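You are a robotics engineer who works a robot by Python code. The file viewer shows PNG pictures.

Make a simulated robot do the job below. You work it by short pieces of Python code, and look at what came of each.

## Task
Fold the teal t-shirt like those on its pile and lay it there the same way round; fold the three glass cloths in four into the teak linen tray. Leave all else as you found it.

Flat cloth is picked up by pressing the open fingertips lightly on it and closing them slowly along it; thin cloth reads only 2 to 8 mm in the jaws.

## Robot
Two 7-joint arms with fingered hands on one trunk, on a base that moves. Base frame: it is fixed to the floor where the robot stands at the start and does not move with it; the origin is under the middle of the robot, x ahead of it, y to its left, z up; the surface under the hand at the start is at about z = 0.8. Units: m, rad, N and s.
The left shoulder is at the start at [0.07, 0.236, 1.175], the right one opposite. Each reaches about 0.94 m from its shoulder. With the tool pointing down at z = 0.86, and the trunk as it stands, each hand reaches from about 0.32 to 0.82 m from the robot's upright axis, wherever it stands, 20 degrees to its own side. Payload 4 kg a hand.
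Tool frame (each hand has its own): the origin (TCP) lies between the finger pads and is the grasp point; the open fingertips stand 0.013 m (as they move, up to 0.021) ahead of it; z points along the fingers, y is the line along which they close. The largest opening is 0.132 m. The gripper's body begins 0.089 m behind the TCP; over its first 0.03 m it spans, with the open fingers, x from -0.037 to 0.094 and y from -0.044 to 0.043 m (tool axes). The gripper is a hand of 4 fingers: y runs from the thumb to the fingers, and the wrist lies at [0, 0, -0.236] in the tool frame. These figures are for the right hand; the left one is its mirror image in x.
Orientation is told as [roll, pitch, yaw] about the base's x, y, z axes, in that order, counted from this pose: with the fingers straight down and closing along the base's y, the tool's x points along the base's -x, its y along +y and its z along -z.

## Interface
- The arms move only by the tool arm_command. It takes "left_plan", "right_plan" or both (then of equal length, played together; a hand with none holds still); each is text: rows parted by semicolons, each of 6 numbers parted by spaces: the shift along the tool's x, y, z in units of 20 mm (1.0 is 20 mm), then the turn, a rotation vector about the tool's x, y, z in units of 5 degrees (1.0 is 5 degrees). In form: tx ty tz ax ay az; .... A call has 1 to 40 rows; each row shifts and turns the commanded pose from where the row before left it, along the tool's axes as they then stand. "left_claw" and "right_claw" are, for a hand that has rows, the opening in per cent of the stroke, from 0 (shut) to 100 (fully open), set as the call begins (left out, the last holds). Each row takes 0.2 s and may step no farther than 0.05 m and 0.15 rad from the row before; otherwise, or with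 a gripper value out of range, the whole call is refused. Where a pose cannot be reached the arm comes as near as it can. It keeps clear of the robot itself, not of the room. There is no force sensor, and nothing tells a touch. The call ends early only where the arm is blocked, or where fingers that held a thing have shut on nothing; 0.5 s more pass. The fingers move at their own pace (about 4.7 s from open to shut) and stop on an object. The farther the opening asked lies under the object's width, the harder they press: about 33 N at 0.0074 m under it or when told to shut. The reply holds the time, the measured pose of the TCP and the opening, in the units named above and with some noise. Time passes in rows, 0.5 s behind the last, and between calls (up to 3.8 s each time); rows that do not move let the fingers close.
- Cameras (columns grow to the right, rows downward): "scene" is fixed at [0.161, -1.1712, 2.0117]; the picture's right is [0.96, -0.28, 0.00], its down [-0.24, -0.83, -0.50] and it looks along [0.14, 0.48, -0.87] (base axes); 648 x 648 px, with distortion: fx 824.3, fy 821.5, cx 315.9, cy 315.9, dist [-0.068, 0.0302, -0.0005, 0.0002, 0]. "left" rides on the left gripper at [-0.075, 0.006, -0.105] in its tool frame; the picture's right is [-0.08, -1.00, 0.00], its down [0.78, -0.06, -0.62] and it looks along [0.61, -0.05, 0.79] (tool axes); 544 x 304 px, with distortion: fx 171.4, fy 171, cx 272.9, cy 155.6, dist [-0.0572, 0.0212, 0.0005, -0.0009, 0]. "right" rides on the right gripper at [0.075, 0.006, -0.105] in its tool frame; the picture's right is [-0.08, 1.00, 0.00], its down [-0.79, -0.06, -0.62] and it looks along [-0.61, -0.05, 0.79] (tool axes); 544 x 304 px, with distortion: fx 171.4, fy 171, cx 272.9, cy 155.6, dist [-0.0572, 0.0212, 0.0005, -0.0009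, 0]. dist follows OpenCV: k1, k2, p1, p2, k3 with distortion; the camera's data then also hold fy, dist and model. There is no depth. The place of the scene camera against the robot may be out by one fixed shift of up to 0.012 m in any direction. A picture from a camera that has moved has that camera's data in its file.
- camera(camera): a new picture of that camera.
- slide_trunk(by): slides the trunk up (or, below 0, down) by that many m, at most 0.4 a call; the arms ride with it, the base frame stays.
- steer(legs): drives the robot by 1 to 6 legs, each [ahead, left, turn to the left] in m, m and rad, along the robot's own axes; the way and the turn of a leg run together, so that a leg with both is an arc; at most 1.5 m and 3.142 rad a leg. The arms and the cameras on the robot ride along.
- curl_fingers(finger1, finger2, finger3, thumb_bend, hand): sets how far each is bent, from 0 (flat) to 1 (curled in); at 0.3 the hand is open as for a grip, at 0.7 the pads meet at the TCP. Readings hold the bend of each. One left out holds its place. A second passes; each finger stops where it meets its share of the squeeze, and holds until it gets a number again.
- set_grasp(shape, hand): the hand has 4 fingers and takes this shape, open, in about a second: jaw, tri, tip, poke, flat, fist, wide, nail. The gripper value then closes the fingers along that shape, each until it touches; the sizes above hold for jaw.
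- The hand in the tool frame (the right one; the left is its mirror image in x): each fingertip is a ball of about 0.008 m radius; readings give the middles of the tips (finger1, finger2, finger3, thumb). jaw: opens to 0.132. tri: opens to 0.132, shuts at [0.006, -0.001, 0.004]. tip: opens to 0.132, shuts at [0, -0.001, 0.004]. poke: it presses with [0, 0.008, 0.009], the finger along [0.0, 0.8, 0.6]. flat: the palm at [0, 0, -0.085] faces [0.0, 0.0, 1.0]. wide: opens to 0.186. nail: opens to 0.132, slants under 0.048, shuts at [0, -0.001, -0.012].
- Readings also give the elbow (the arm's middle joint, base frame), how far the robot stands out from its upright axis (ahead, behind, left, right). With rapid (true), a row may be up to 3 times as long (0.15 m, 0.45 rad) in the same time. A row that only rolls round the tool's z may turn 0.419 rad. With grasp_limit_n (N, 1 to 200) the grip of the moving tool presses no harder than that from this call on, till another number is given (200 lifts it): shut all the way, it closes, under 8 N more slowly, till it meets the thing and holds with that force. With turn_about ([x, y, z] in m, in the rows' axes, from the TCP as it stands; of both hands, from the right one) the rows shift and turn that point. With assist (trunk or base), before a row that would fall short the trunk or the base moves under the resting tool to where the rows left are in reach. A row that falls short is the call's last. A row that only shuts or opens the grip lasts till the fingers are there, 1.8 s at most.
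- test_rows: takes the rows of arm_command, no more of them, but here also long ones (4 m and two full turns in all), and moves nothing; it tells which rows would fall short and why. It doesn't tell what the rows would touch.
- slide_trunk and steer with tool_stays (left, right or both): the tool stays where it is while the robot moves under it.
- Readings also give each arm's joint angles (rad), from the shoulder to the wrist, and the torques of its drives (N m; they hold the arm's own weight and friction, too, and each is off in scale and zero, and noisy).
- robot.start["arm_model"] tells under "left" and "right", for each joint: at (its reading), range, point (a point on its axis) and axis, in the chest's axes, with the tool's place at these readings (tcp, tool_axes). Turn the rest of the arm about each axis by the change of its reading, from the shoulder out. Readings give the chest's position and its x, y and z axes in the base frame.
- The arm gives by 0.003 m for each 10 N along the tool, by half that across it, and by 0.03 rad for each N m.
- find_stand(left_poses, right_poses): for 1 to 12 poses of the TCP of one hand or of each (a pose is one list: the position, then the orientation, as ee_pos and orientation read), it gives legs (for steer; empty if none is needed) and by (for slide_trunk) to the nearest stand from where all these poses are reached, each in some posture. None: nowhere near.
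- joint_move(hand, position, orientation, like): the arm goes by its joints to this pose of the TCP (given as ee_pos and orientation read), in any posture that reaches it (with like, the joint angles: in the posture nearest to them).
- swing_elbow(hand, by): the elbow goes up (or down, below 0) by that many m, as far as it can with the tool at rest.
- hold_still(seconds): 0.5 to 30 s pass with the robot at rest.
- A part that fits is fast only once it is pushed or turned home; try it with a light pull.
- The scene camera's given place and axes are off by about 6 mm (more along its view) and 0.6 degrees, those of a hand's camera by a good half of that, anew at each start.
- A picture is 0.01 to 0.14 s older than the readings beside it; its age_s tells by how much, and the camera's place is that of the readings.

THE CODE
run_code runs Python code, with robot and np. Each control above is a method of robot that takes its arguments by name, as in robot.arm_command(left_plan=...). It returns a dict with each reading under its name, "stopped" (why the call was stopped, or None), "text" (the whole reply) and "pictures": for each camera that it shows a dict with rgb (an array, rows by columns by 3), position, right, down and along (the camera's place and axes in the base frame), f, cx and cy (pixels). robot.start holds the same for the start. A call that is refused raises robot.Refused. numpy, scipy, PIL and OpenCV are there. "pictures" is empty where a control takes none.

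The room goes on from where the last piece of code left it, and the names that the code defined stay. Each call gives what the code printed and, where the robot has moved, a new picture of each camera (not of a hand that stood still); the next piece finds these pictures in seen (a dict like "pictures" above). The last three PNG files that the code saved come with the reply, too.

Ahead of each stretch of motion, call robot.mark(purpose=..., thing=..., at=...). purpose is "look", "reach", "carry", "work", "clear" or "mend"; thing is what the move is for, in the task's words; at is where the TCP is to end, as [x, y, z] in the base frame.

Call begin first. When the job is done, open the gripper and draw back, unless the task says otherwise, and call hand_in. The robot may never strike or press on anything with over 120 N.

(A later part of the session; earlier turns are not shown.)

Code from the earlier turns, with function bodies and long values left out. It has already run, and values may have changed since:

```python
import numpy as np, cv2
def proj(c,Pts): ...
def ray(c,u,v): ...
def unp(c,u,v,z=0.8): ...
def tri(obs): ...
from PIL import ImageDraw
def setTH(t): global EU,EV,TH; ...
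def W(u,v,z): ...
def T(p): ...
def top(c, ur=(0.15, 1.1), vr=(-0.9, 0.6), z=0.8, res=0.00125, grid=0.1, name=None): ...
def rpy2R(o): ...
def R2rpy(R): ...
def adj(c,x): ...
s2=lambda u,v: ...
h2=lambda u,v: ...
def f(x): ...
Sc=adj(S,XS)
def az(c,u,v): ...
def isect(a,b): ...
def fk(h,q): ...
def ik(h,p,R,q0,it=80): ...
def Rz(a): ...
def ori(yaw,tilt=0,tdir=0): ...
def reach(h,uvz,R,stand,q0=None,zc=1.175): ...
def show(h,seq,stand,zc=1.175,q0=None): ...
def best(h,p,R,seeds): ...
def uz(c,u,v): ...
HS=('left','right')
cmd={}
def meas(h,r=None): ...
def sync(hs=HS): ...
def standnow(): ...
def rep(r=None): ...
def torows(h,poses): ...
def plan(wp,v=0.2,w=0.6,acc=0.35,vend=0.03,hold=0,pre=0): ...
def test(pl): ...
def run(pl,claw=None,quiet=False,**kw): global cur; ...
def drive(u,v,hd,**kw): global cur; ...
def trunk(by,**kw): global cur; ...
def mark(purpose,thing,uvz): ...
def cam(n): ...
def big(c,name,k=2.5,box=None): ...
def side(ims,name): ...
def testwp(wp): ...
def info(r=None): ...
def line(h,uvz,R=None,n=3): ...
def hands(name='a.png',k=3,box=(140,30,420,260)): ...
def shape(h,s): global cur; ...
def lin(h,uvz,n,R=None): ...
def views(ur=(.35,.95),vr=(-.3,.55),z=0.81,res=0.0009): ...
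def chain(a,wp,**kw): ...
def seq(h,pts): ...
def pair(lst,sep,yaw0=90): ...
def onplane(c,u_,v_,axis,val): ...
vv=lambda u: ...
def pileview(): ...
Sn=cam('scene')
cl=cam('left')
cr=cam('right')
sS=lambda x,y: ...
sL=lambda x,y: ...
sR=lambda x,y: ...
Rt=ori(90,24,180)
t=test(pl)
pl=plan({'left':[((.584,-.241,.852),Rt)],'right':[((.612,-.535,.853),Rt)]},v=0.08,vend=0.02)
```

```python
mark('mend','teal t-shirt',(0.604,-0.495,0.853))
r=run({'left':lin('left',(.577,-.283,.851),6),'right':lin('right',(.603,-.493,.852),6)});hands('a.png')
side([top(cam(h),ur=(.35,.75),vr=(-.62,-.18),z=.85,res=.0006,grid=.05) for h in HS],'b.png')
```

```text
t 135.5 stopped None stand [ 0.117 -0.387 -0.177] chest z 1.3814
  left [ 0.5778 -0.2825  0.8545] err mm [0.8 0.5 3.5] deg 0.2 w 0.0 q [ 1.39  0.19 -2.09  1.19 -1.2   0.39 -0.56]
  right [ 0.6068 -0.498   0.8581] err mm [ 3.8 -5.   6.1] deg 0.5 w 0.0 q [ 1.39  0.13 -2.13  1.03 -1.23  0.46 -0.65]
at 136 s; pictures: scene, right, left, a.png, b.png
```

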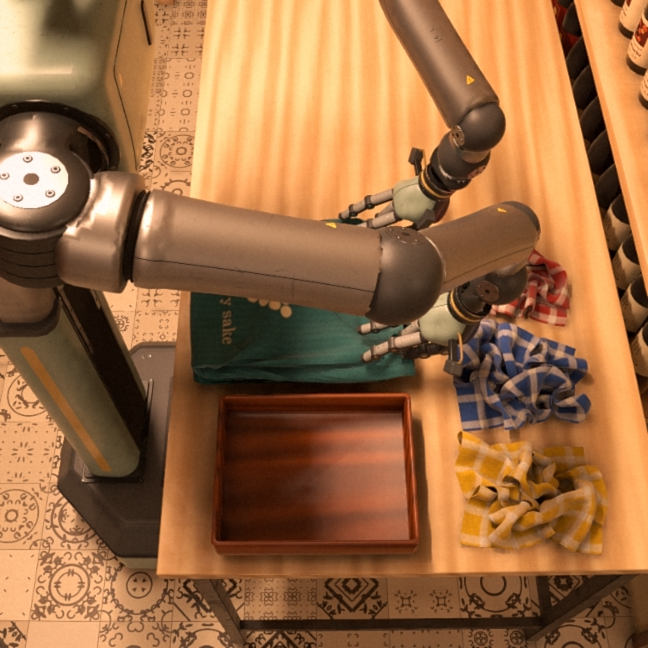

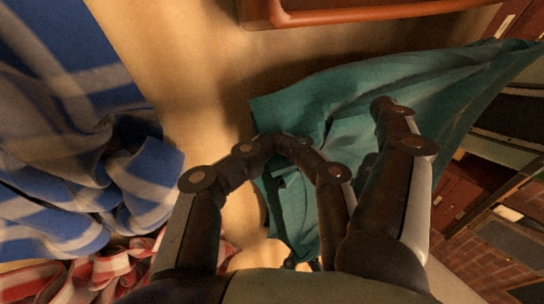

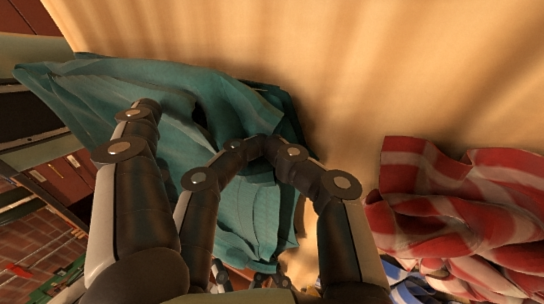

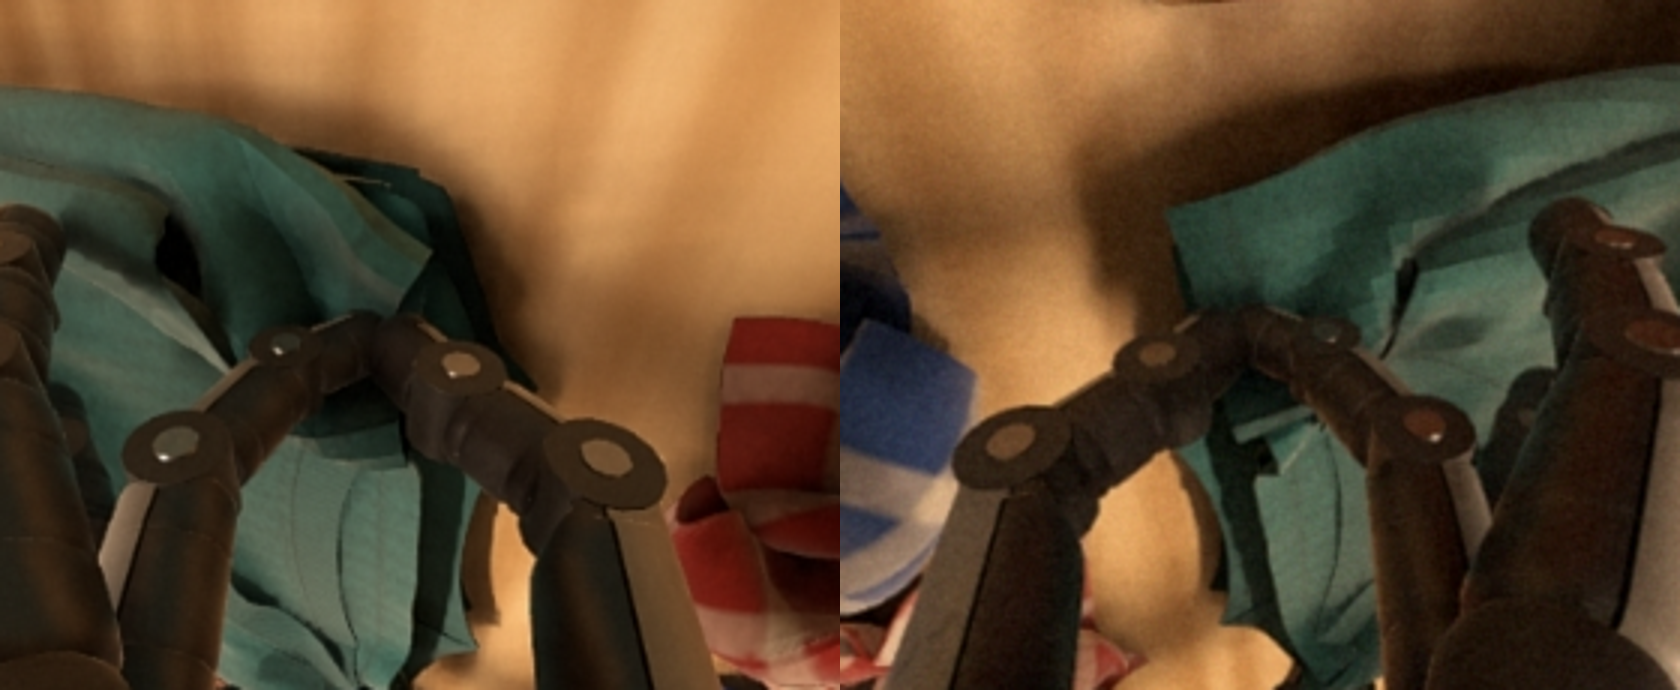

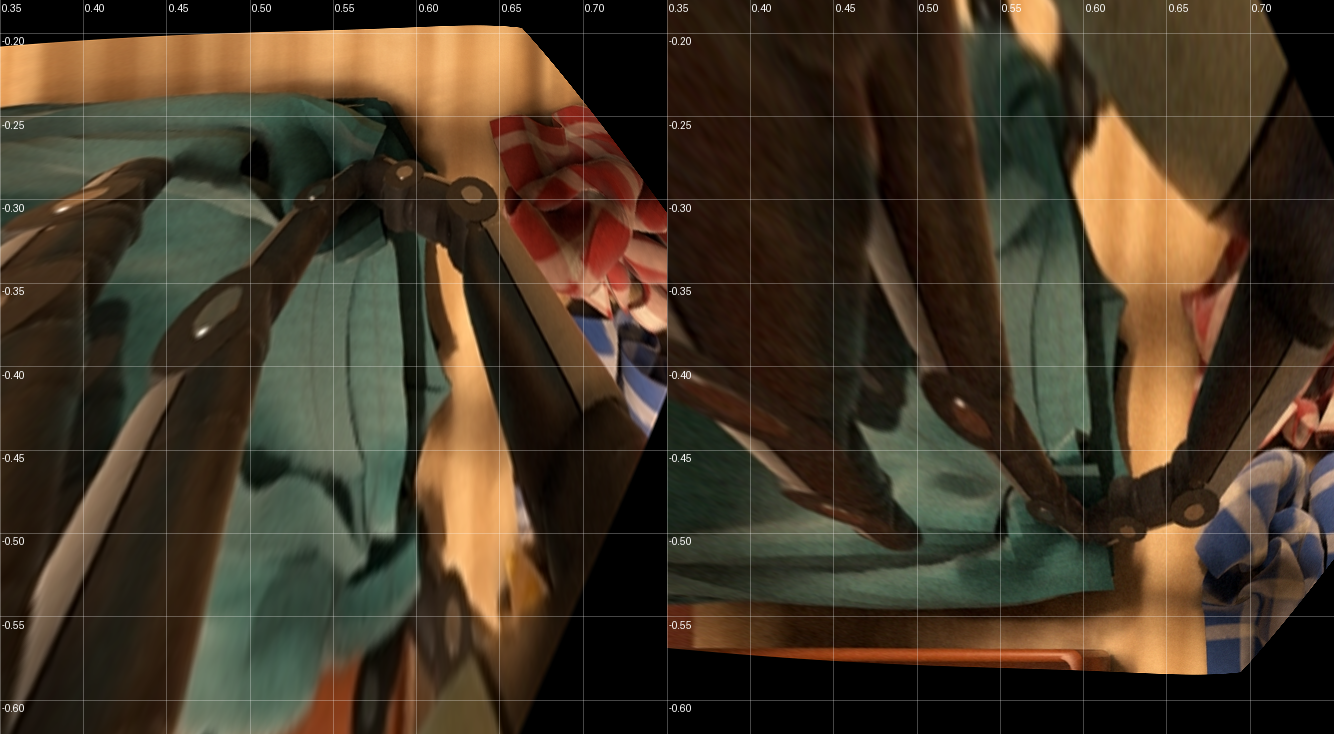

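```python
mark('clear','teal t-shirt',(0.63,-0.48,0.95))
a={'left':seq('left',[((.578,-.283,.860),1),((.584,-.283,.866),3)]),'right':seq('right',[((.606,-.496,.862),1),((.612,-.496,.868),3)])}
pl=chain(a,{'left':[((.60,-.275,.91),ori(90,16,180)),((.63,-.22,.96),ori(90,0,180))],'right':[((.622,-.49,.91),ori(90,16,180)),((.635,-.46,.96),ori(90,0,180))]},v=0.15)
t=test(pl)
if 'short' not in t['text']:
    r=run(pl,claw={'left':.03,'right':.03});pileview()
    side([top(cam(h),ur=(.2,.95),vr=(-.62,-.18),z=.85,res=.0008,grid=.05) for h in HS],'b.png')
```

```text
11 rows: every row is in reach
left fingertips at the last pose, as now bent (base frame): [[0.477, -0.335, 0.957], [0.543, -0.377, 0.954], [0.459, -0.378, 0.961], [0.551, -0.379, 0.957]]
right fingertips at the last pose, as now bent (base frame): [[0.409, -0.613, 0.957], [0.483, -0.609, 0.953], [0.415, -0.567, 0.959], [0.492, -0.612, 0.958]]
t 138.4 stopped None stand [ 0.117 -0.387 -0.177] chest z 1.3807
  left [ 0.6301 -0.219   0.9606] err mm [0.1 1.  0.6] deg 0.1 w 0.0297 q [ 1.66  0.56 -2.03  1.77 -1.14 -0.01 -0.38]
  right [ 0.6343 -0.4596  0.96  ] err mm [-0.7  0.4  0. ] deg 0.2 w 0.0302 q [ 1.61  0.31 -1.97  1.64 -1.18  0.01 -0.25]
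at 138 s; pictures: scene, right, left, a.png, c.png, b.png
```

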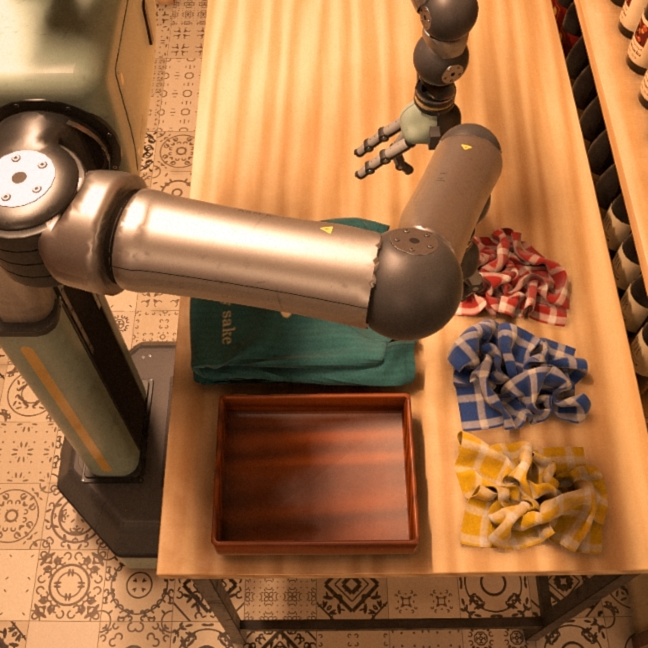

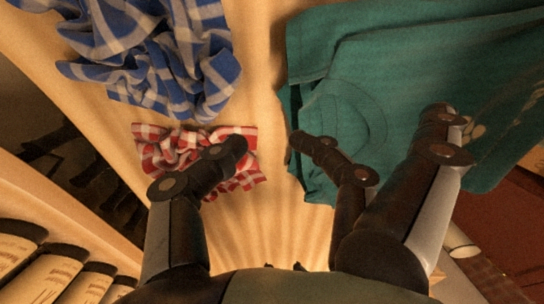

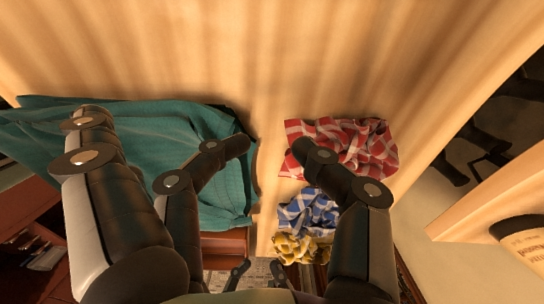

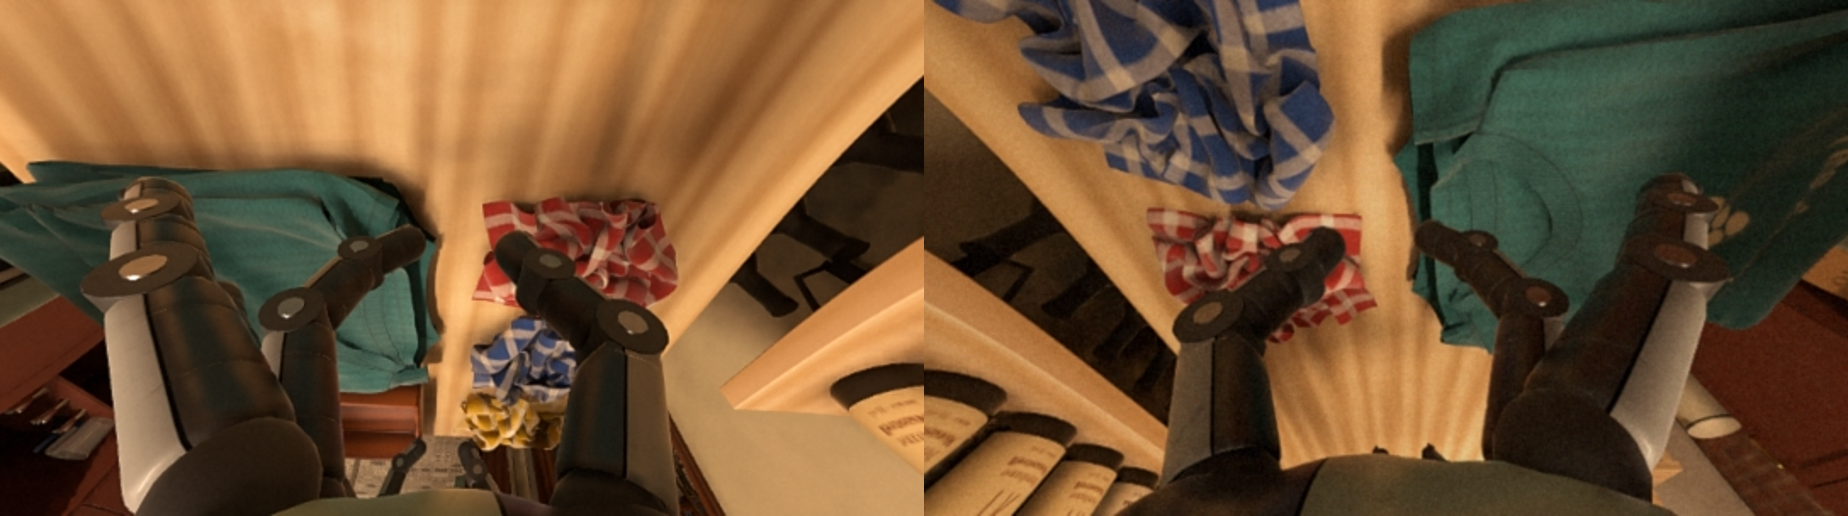

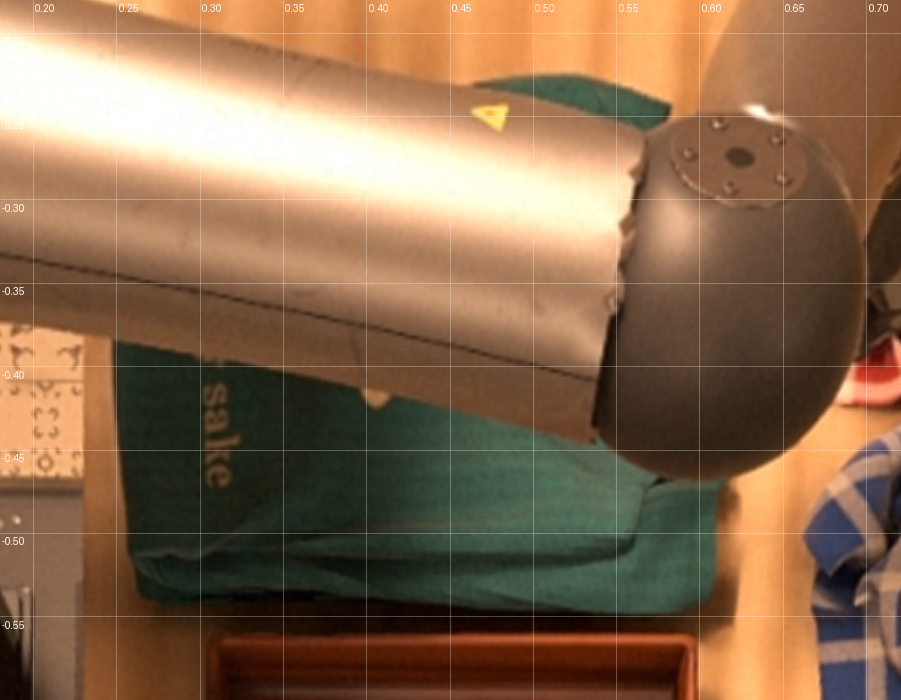

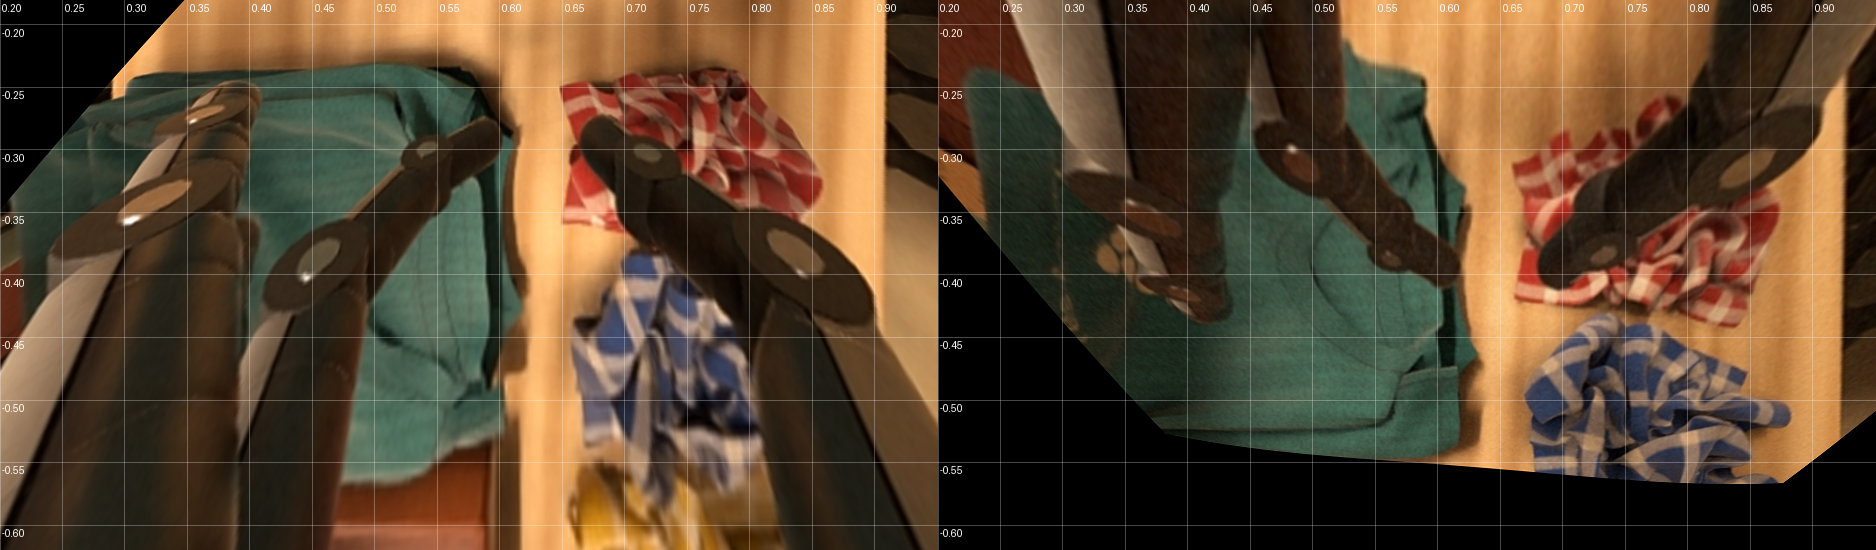

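```python
def avgcam(n,k=6):
    cs=[cam(n) for _ in range(k)];c=dict(cs[-1]);c['rgb']=np.mean([x['rgb'].astype(float) for x in cs],0).round().astype(np.uint8);return c
cl=avgcam('left');cr=avgcam('right')
top(Sc,ur=(.63,.93),vr=(-.44,-.19),z=.806,res=.0003,grid=.05,name='a.png')
side([big(cl,None,7,(275,105,410,195)),big(cr,None,7,(125,112,275,210))],'b.png')
top(Sc,ur=(.63,.93),vr=(-.83,-.39),z=.806,res=.00033,grid=.05,name='c.png')
```

```text
at 138 s; pictures: a.png, b.png, c.png
```

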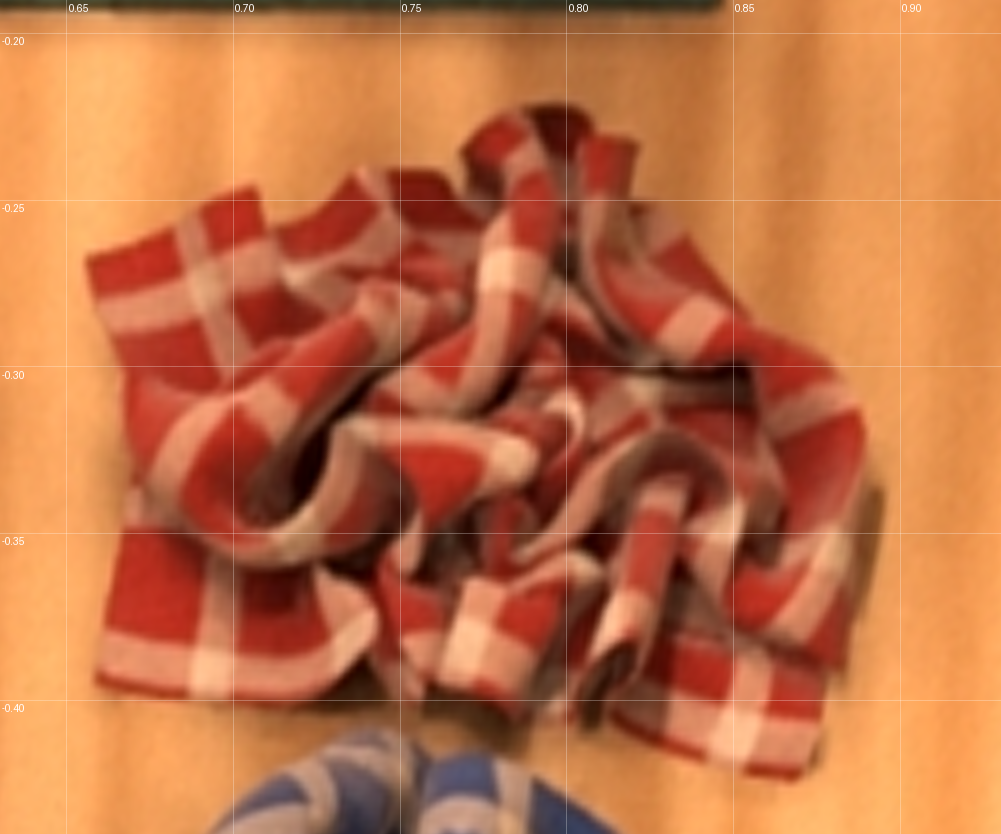

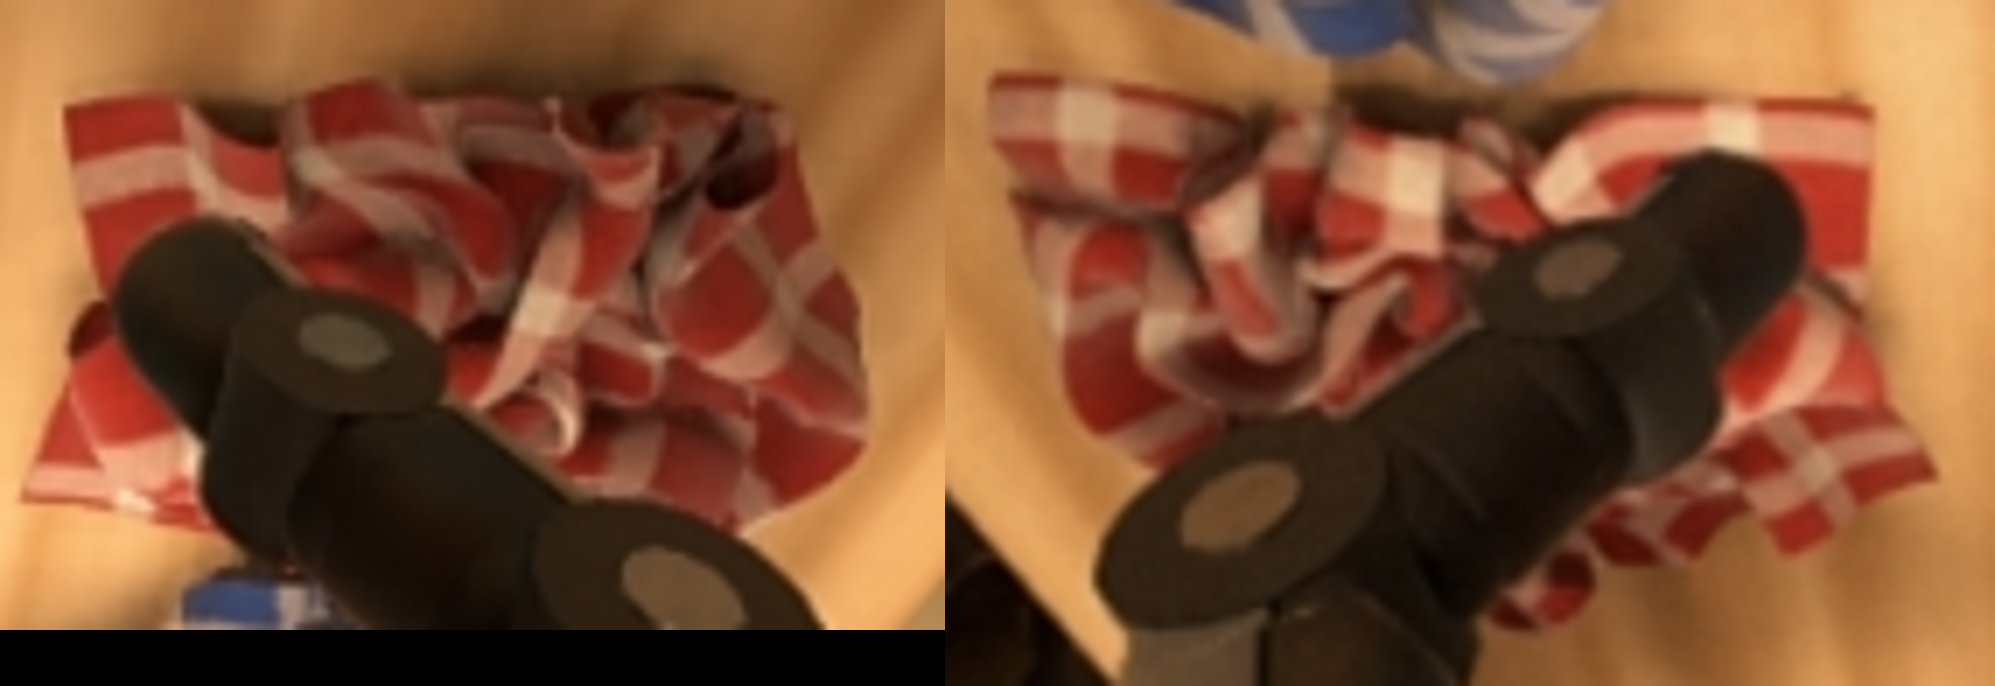

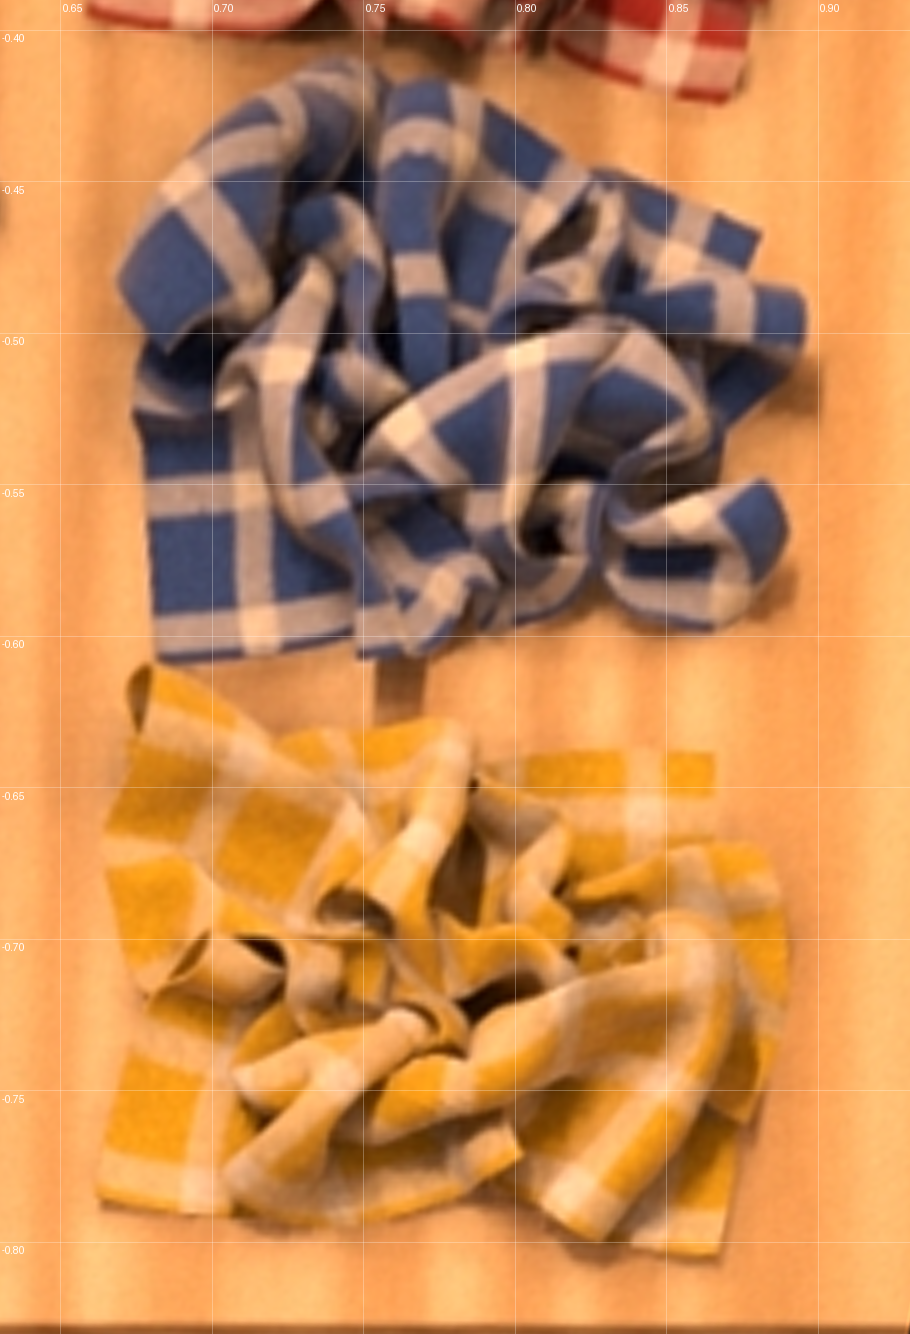

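```python
for nm,a,b,c in [('NL',(430.2,249.2),(275+64/7-.5,105+104/7-.5),(125+(1940-945)/7-.5,112+478/7-.5)),('NR',(437.3,312.8),(275+20/7-.5,105+499/7-.5),(125+(1874-945)/7-.5,112+97/7-.5))]:
    p,res=tri([(Sc,*a),(cl,*b),(cr,*c)]);print(nm,T(p).round(4),np.round(res,4),'L',T(unp(cl,*b,.805)).round(4),'R',T(unp(cr,*c,.805)).round(4))
def yawpath(h,p1,y0,y1,mid=None,n=4,tilt=0):
    "waypoints turning yaw y0->y1 (deg) on the way to p1, through optional mid"
    p0=T(cmd[h][0]);out=[]
    for s in np.linspace(0,1,n+1)[1:]:
        p=p0+(np.array(p1)-p0)*s if mid is None else (1-s)**2*p0+2*s*(1-s)*np.array(mid)+s*s*np.array(p1)
        y=y0+(y1-y0)*s;out.append((tuple(p),ori(y,tilt*s,y+90)))
    return out
mark('reach','red glass cloth',(0.677,-0.279,0.87))
pl=plan({'left':yawpath('left',(.677,-.279,.872),90,260,mid=(.69,-.24,.97),tilt=1.5),'right':yawpath('right',(.68,-.51,.94),90,-67,tilt=1.5)},v=0.2,w=0.72,acc=0.6,vend=0.06)
t=test(pl)
if 'short' not in t['text']:
    r=run(pl);side([big(cam(h),None,1.7) for h in HS],'a.png')
    top(cam('left'),ur=(.58,.8),vr=(-.42,-.2),z=.805,res=.00025,grid=.02,name='b.png')
```

```text
NL [ 0.6572 -0.2689  0.8087] [0.0011 0.0056 0.0067] L [ 0.652  -0.2703  0.805 ] R [ 0.6645 -0.2646  0.805 ]
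NR [ 0.6593 -0.399   0.8091] [0.0013 0.0058 0.0069] L [ 0.6539 -0.4022  0.805 ] R [ 0.6668 -0.3974  0.805 ]
23 rows: every row is in reach
left fingertips at the last pose, as now bent (base frame): [[0.662, -0.513, 0.887], [0.6, -0.458, 0.868], [0.681, -0.471, 0.887], [0.558, -0.438, 0.868]]
right fingertips at the last pose, as now bent (base frame): [[0.618, -0.635, 0.955], [0.543, -0.668, 0.936], [0.625, -0.68, 0.956], [0.496, -0.675, 0.935]]
t 143.5 stopped None stand [ 0.117 -0.387 -0.177] chest z 1.3812
  left [ 0.6777 -0.2789  0.8727] err mm [0.7 0.1 0.7] deg 0.4 w 0.0297 q [ 1.24  0.37 -1.65  1.32 -1.27 -0.28  2.32]
  right [ 0.6799 -0.5095  0.9397] err mm [-0.1  0.5 -0.3] deg 0.2 w 0.0302 q [ 1.45  0.42 -1.78  1.47 -1.28 -0.1   2.21]
at 143 s; pictures: scene, right, left, a.png, b.png
```

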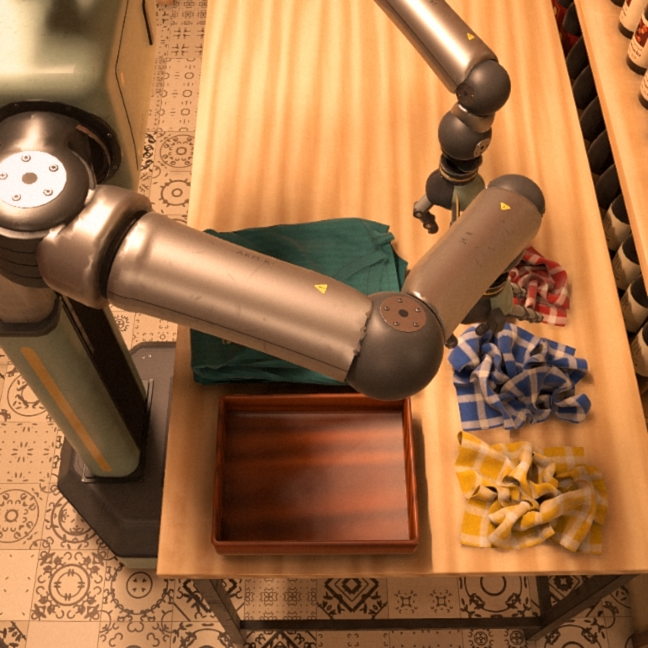

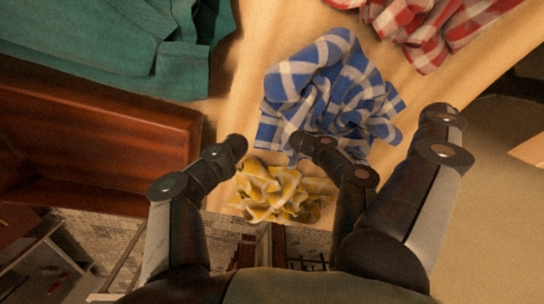

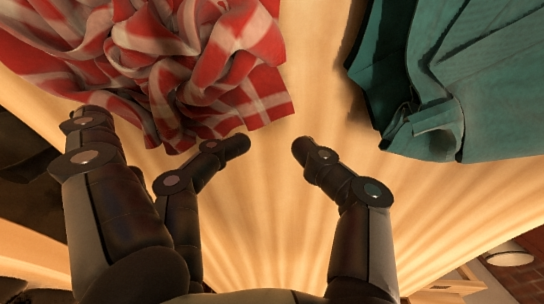

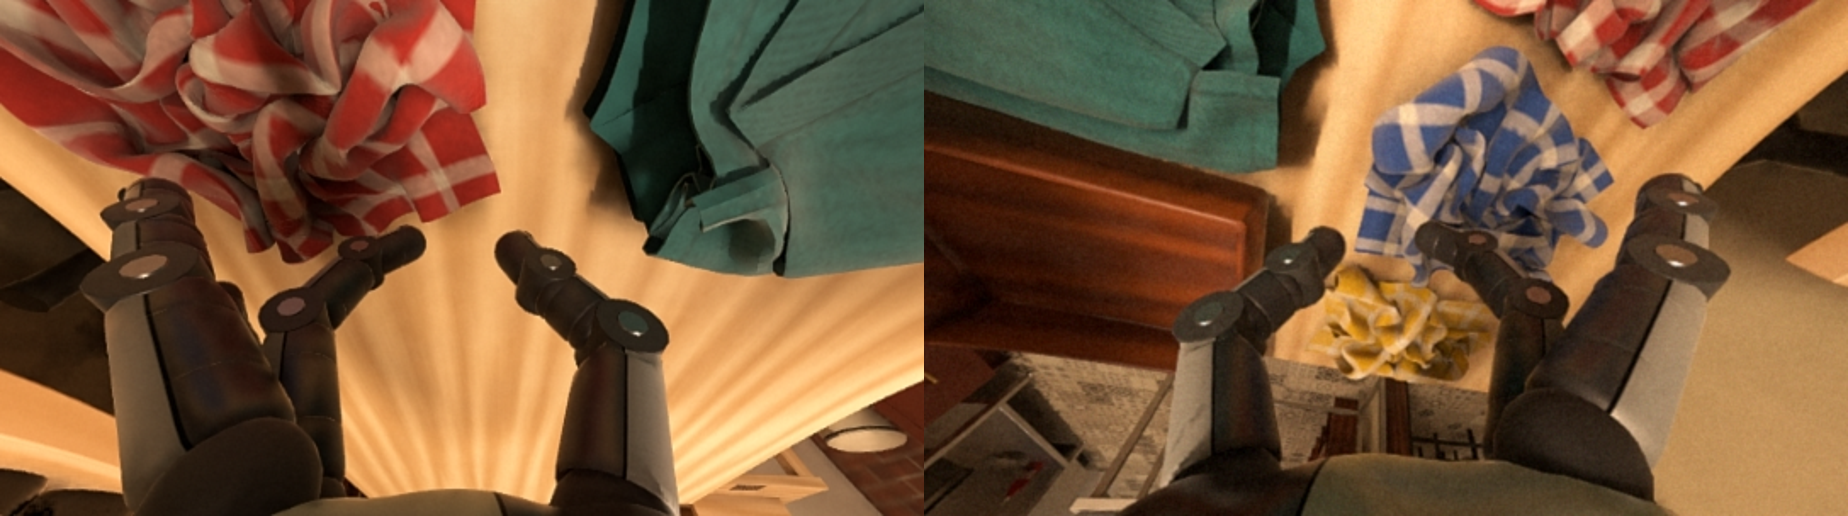

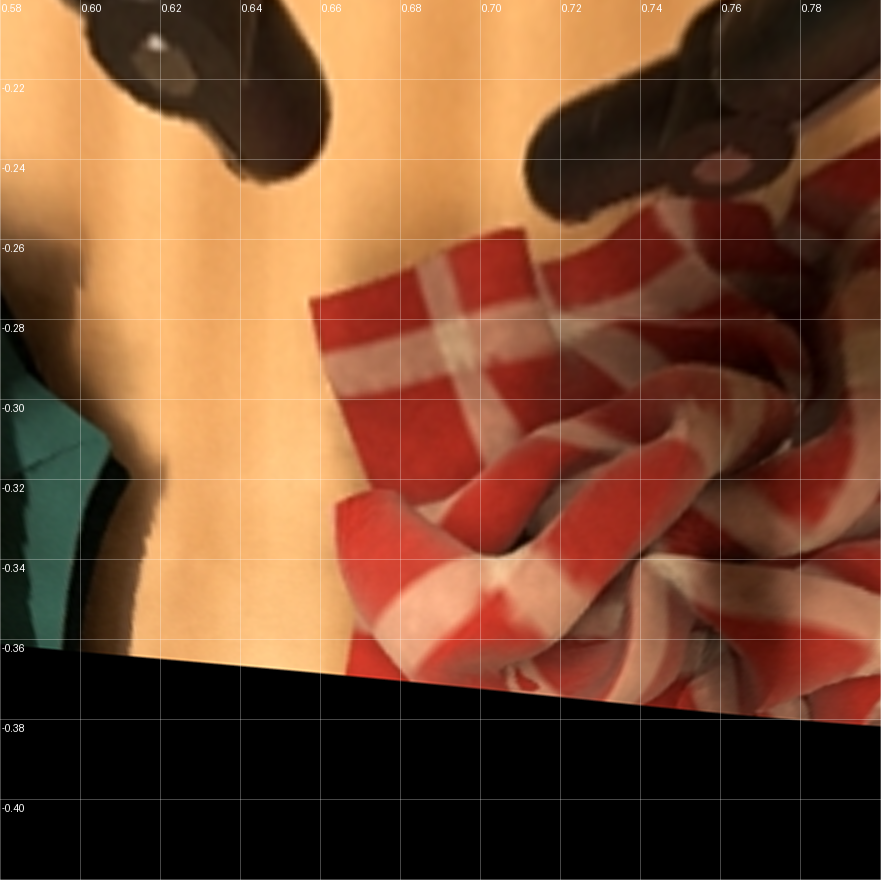

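```python
def dirv(yaw): a=np.radians(yaw+90);return np.array([np.cos(a),np.sin(a),0])
def down(g,v=0.1):
    "g: {hand:(u,v,z,R)}"
    pl=plan({h:[((g[h][0],g[h][1],g[h][2]+0.02),g[h][3]),((g[h][0],g[h][1],g[h][2]),g[h][3])] for h in g},v=v,vend=0.015)
    return run(pl)
def pinch(hs,shift=0.012,rise=0.002,n=6,n2=3):
    pl={}
    for h in hs:
        p=T(cmd[h][0]);d=T(cmd[h][1][:,1]);d[2]=0;d/=np.linalg.norm(d);s_=shift[h] if isinstance(shift,dict) else shift
        pl[h]=seq(h,[(p+d*s_,n),(p+d*s_+[0,0,rise],n2)])
    return run(pl,claw={h:0 for h in hs})
mark('reach','red glass cloth',(0.676,-0.2865,0.812))
r=down({'left':(.676,-.2865,.812,ori(262,1.5,352))})
a=big(cam('left'),None,4,(170,60,380,220))
mark('work','red glass cloth',(0.688,-0.288,0.814))
r=pinch(['left']);info()
side([a,big(cam('left'),None,4,(170,60,380,220))],'a.png')
```

```text
t 144.9 stopped None stand [ 0.117 -0.387 -0.177] chest z 1.3813
  left [ 0.6757 -0.2873  0.8151] err mm [-0.3 -0.8  3.1] deg 0.2 w 0.0305 q [ 1.15  0.3  -1.68  1.15 -1.17 -0.29  2.25]
  right [ 0.6785 -0.51    0.9402] err mm [-1.5  0.   0.2] deg 0.2 w 0.0302 q [ 1.45  0.42 -1.78  1.47 -1.28 -0.1   2.21]
t 147.2 stopped None stand [ 0.117 -0.387 -0.177] chest z 1.3814
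  left [ 0.6885 -0.2894  0.8165] err mm [ 0.6 -1.2  2.5] deg 0.2 w 0.0 q [ 1.15  0.27 -1.68  1.09 -1.16 -0.27  2.22]
  right [ 0.6788 -0.5099  0.9401] err mm [-1.2  0.1  0.1] deg 0.3 w 0.0302 q [ 1.45  0.42 -1.78  1.47 -1.28 -0.1   2.21]
left bend [0.01, 0.71, 0.01, 0.7] tips(tool) [[-0.0223, 0.1017, -0.012], [-0.0001, 0.0031, 0.006], [0.0225, 0.1022, -0.0113], [0.0001, -0.0124, 0.0045]] 
   tips(uvz) [[0.7856, -0.3258, 0.8313], [0.6917, -0.2899, 0.8106], [0.7925, -0.2815, 0.8307], [0.6763, -0.2875, 0.8117]] 
   tq [18.8, -0.17, 5.72, 0.54, 0.31, -0.02, -0.16]
right bend [0.01, 0.61, 0.01, 0.61] tips(tool) [[0.0226, 0.102, -0.0108], [0.0001, 0.0226, 0.0046], [-0.0229, 0.1029, -0.0125], [-0.0001, -0.0245, 0.0049]] 
   tips(uvz) [[0.7633, -0.449, 0.9535], [0.6996, -0.5008, 0.9361], [0.7821, -0.4905, 0.9551], [0.6564, -0.5196, 0.9346]] 
   tq [17.08, -1.51, 9.29, -0.09, 0.02, -0.06, -0.13]
at 147 s; pictures: scene, left, a.png
```

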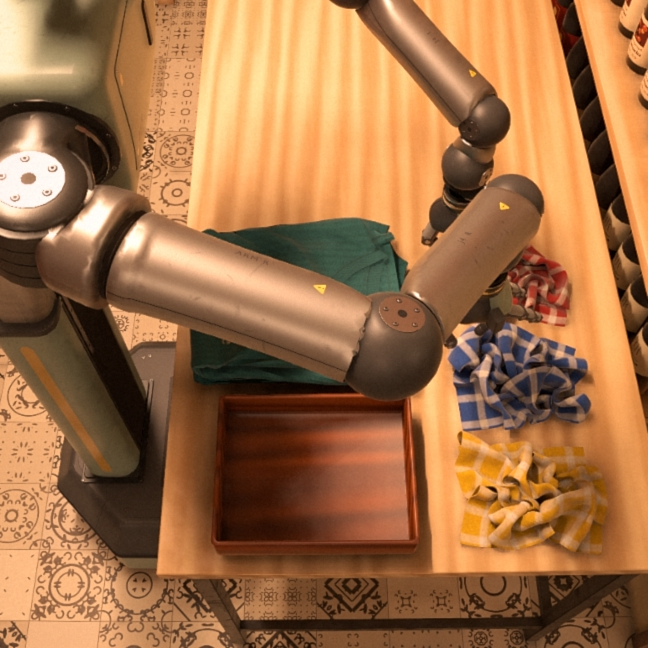

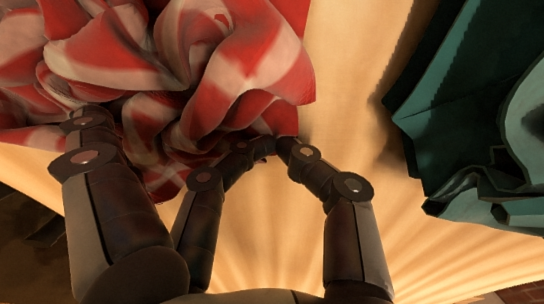

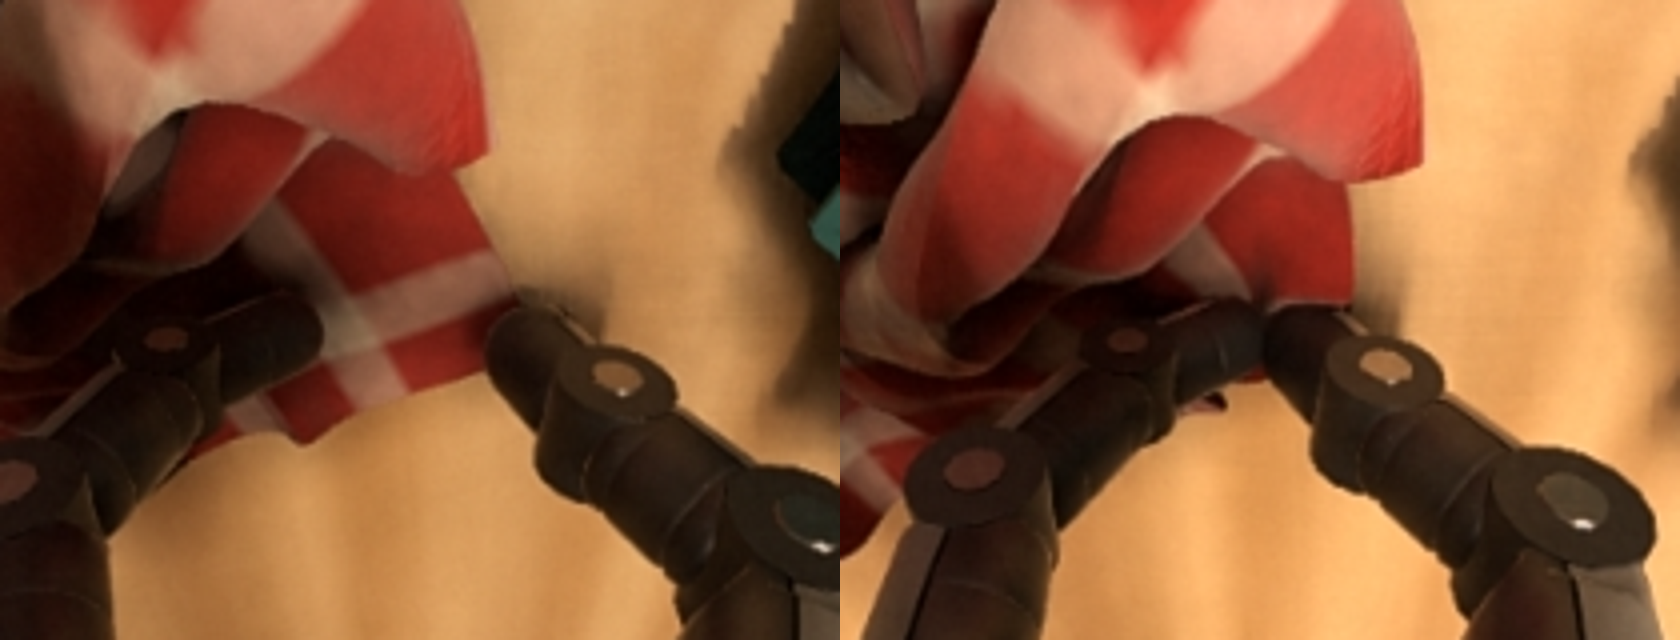

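```python
mark('work','red glass cloth',(0.68,-0.26,0.85))
pl=plan({'left':[((.686,-.283,.83),ori(260,1.5,350)),((.682,-.26,.85),ori(256,1.5,346))]},v=0.08,pre=2)
r=run(pl);info();big(cam('left'),'a.png',4,(120,20,420,240))
```

```text
t 148.9 stopped None stand [ 0.117 -0.387 -0.177] chest z 1.3811
  left [ 0.6821 -0.2603  0.8502] err mm [ 0.1 -0.3  0.2] deg 0.2 w 0.0 q [ 1.22  0.39 -1.69  1.27 -1.21 -0.26  2.19]
  right [ 0.6793 -0.5096  0.9397] err mm [-0.7  0.4 -0.3] deg 0.2 w 0.0302 q [ 1.45  0.42 -1.78  1.47 -1.28 -0.1   2.21]
left bend [0.18, 0.71, 0.21, 0.71] tips(tool) [[-0.0233, 0.0852, 0.0011], [0.0003, 0.0042, 0.005], [0.0229, 0.0816, 0.002], [0.0003, -0.0064, 0.0026]] 
   tips(uvz) [[0.7593, -0.3033, 0.8516], [0.6864, -0.2611, 0.8453], [0.7669, -0.2576, 0.8506], [0.6761, -0.2585, 0.8474]] 
   tq [21.58, -1.32, 7.44, 0.52, 0.05, 0.26, -0.18]
right bend [0.01, 0.61, 0.01, 0.61] tips(tool) [[0.0226, 0.102, -0.0108], [0.0001, 0.0226, 0.0046], [-0.0229, 0.1029, -0.0125], [-0.0001, -0.0245, 0.0049]] 
   tips(uvz) [[0.764, -0.4488, 0.9529], [0.7002, -0.5005, 0.9356], [0.7827, -0.4903, 0.9545], [0.6569, -0.5192, 0.9342]] 
   tq [17.29, -2.1, 9.0, -1.08, 0.05, 0.08, -0.18]
at 149 s; pictures: scene, left, a.png
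```

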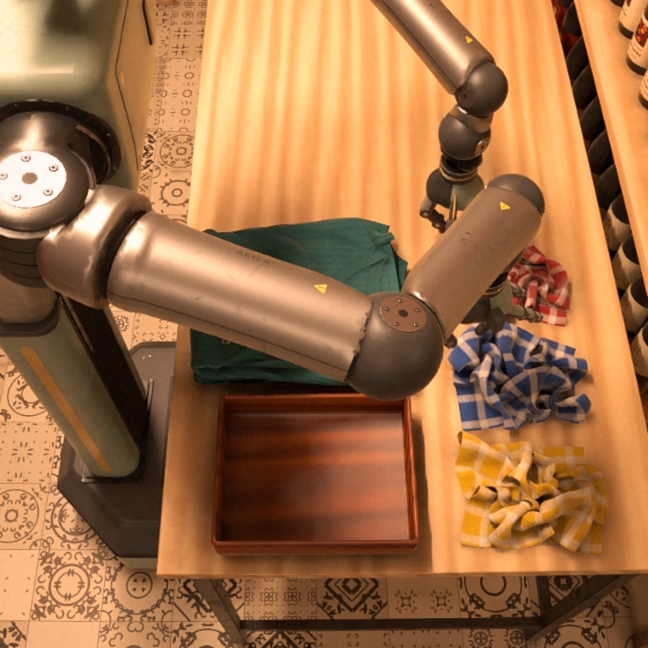

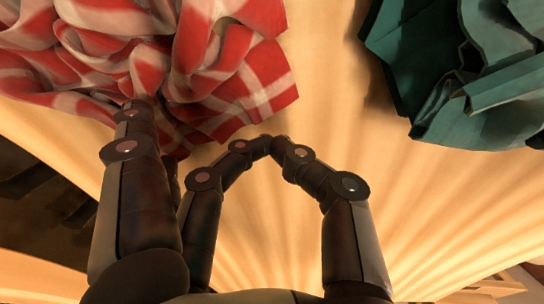

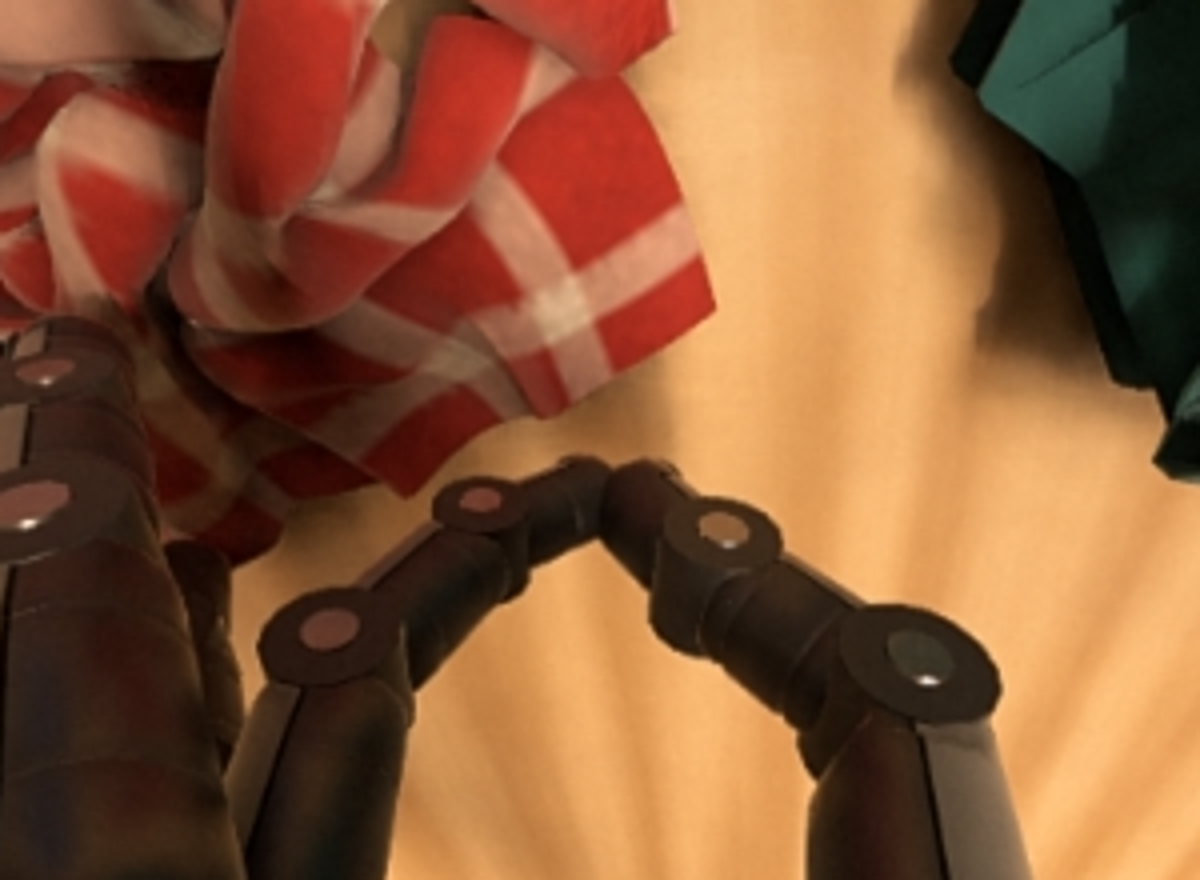

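```python
def drawtips(im,h,uv,yaw,op,ur,vr,res):
    d=ImageDraw.Draw(im);dv=dirv(yaw)[:2];uv=np.array(uv)
    for p,col in [(uv+dv*(op/2+.008),'cyan'),(uv-dv*(op/2+.010),'lime')]:
        x=(p[0]-ur[0])/res;y=(vr[1]-p[1])/res;r_=.008/res;d.ellipse([x-r_,y-r_,x+r_,y+r_],outline=col,width=2)
def preview(c,ctr,g=None,z=.805,half=.09,res=.00022,name=None):
    ur=(ctr[0]-half,ctr[0]+half);vr=(ctr[1]-half,ctr[1]+half)
    im=top(c,ur=ur,vr=vr,z=z,res=res,grid=.02)
    if g: drawtips(im,None,*g,ur,vr,res)
    if name: im.save(name)
    return im
cl=cam('left');print(T(unp(cl,299,96.6,.805)))
preview(cl,(.69,-.29),((.682,-.2905),256,.044),name='a.png');
```

```text
[ 0.65710193 -0.2798241   0.805     ]
at 149 s; pictures: a.png
```

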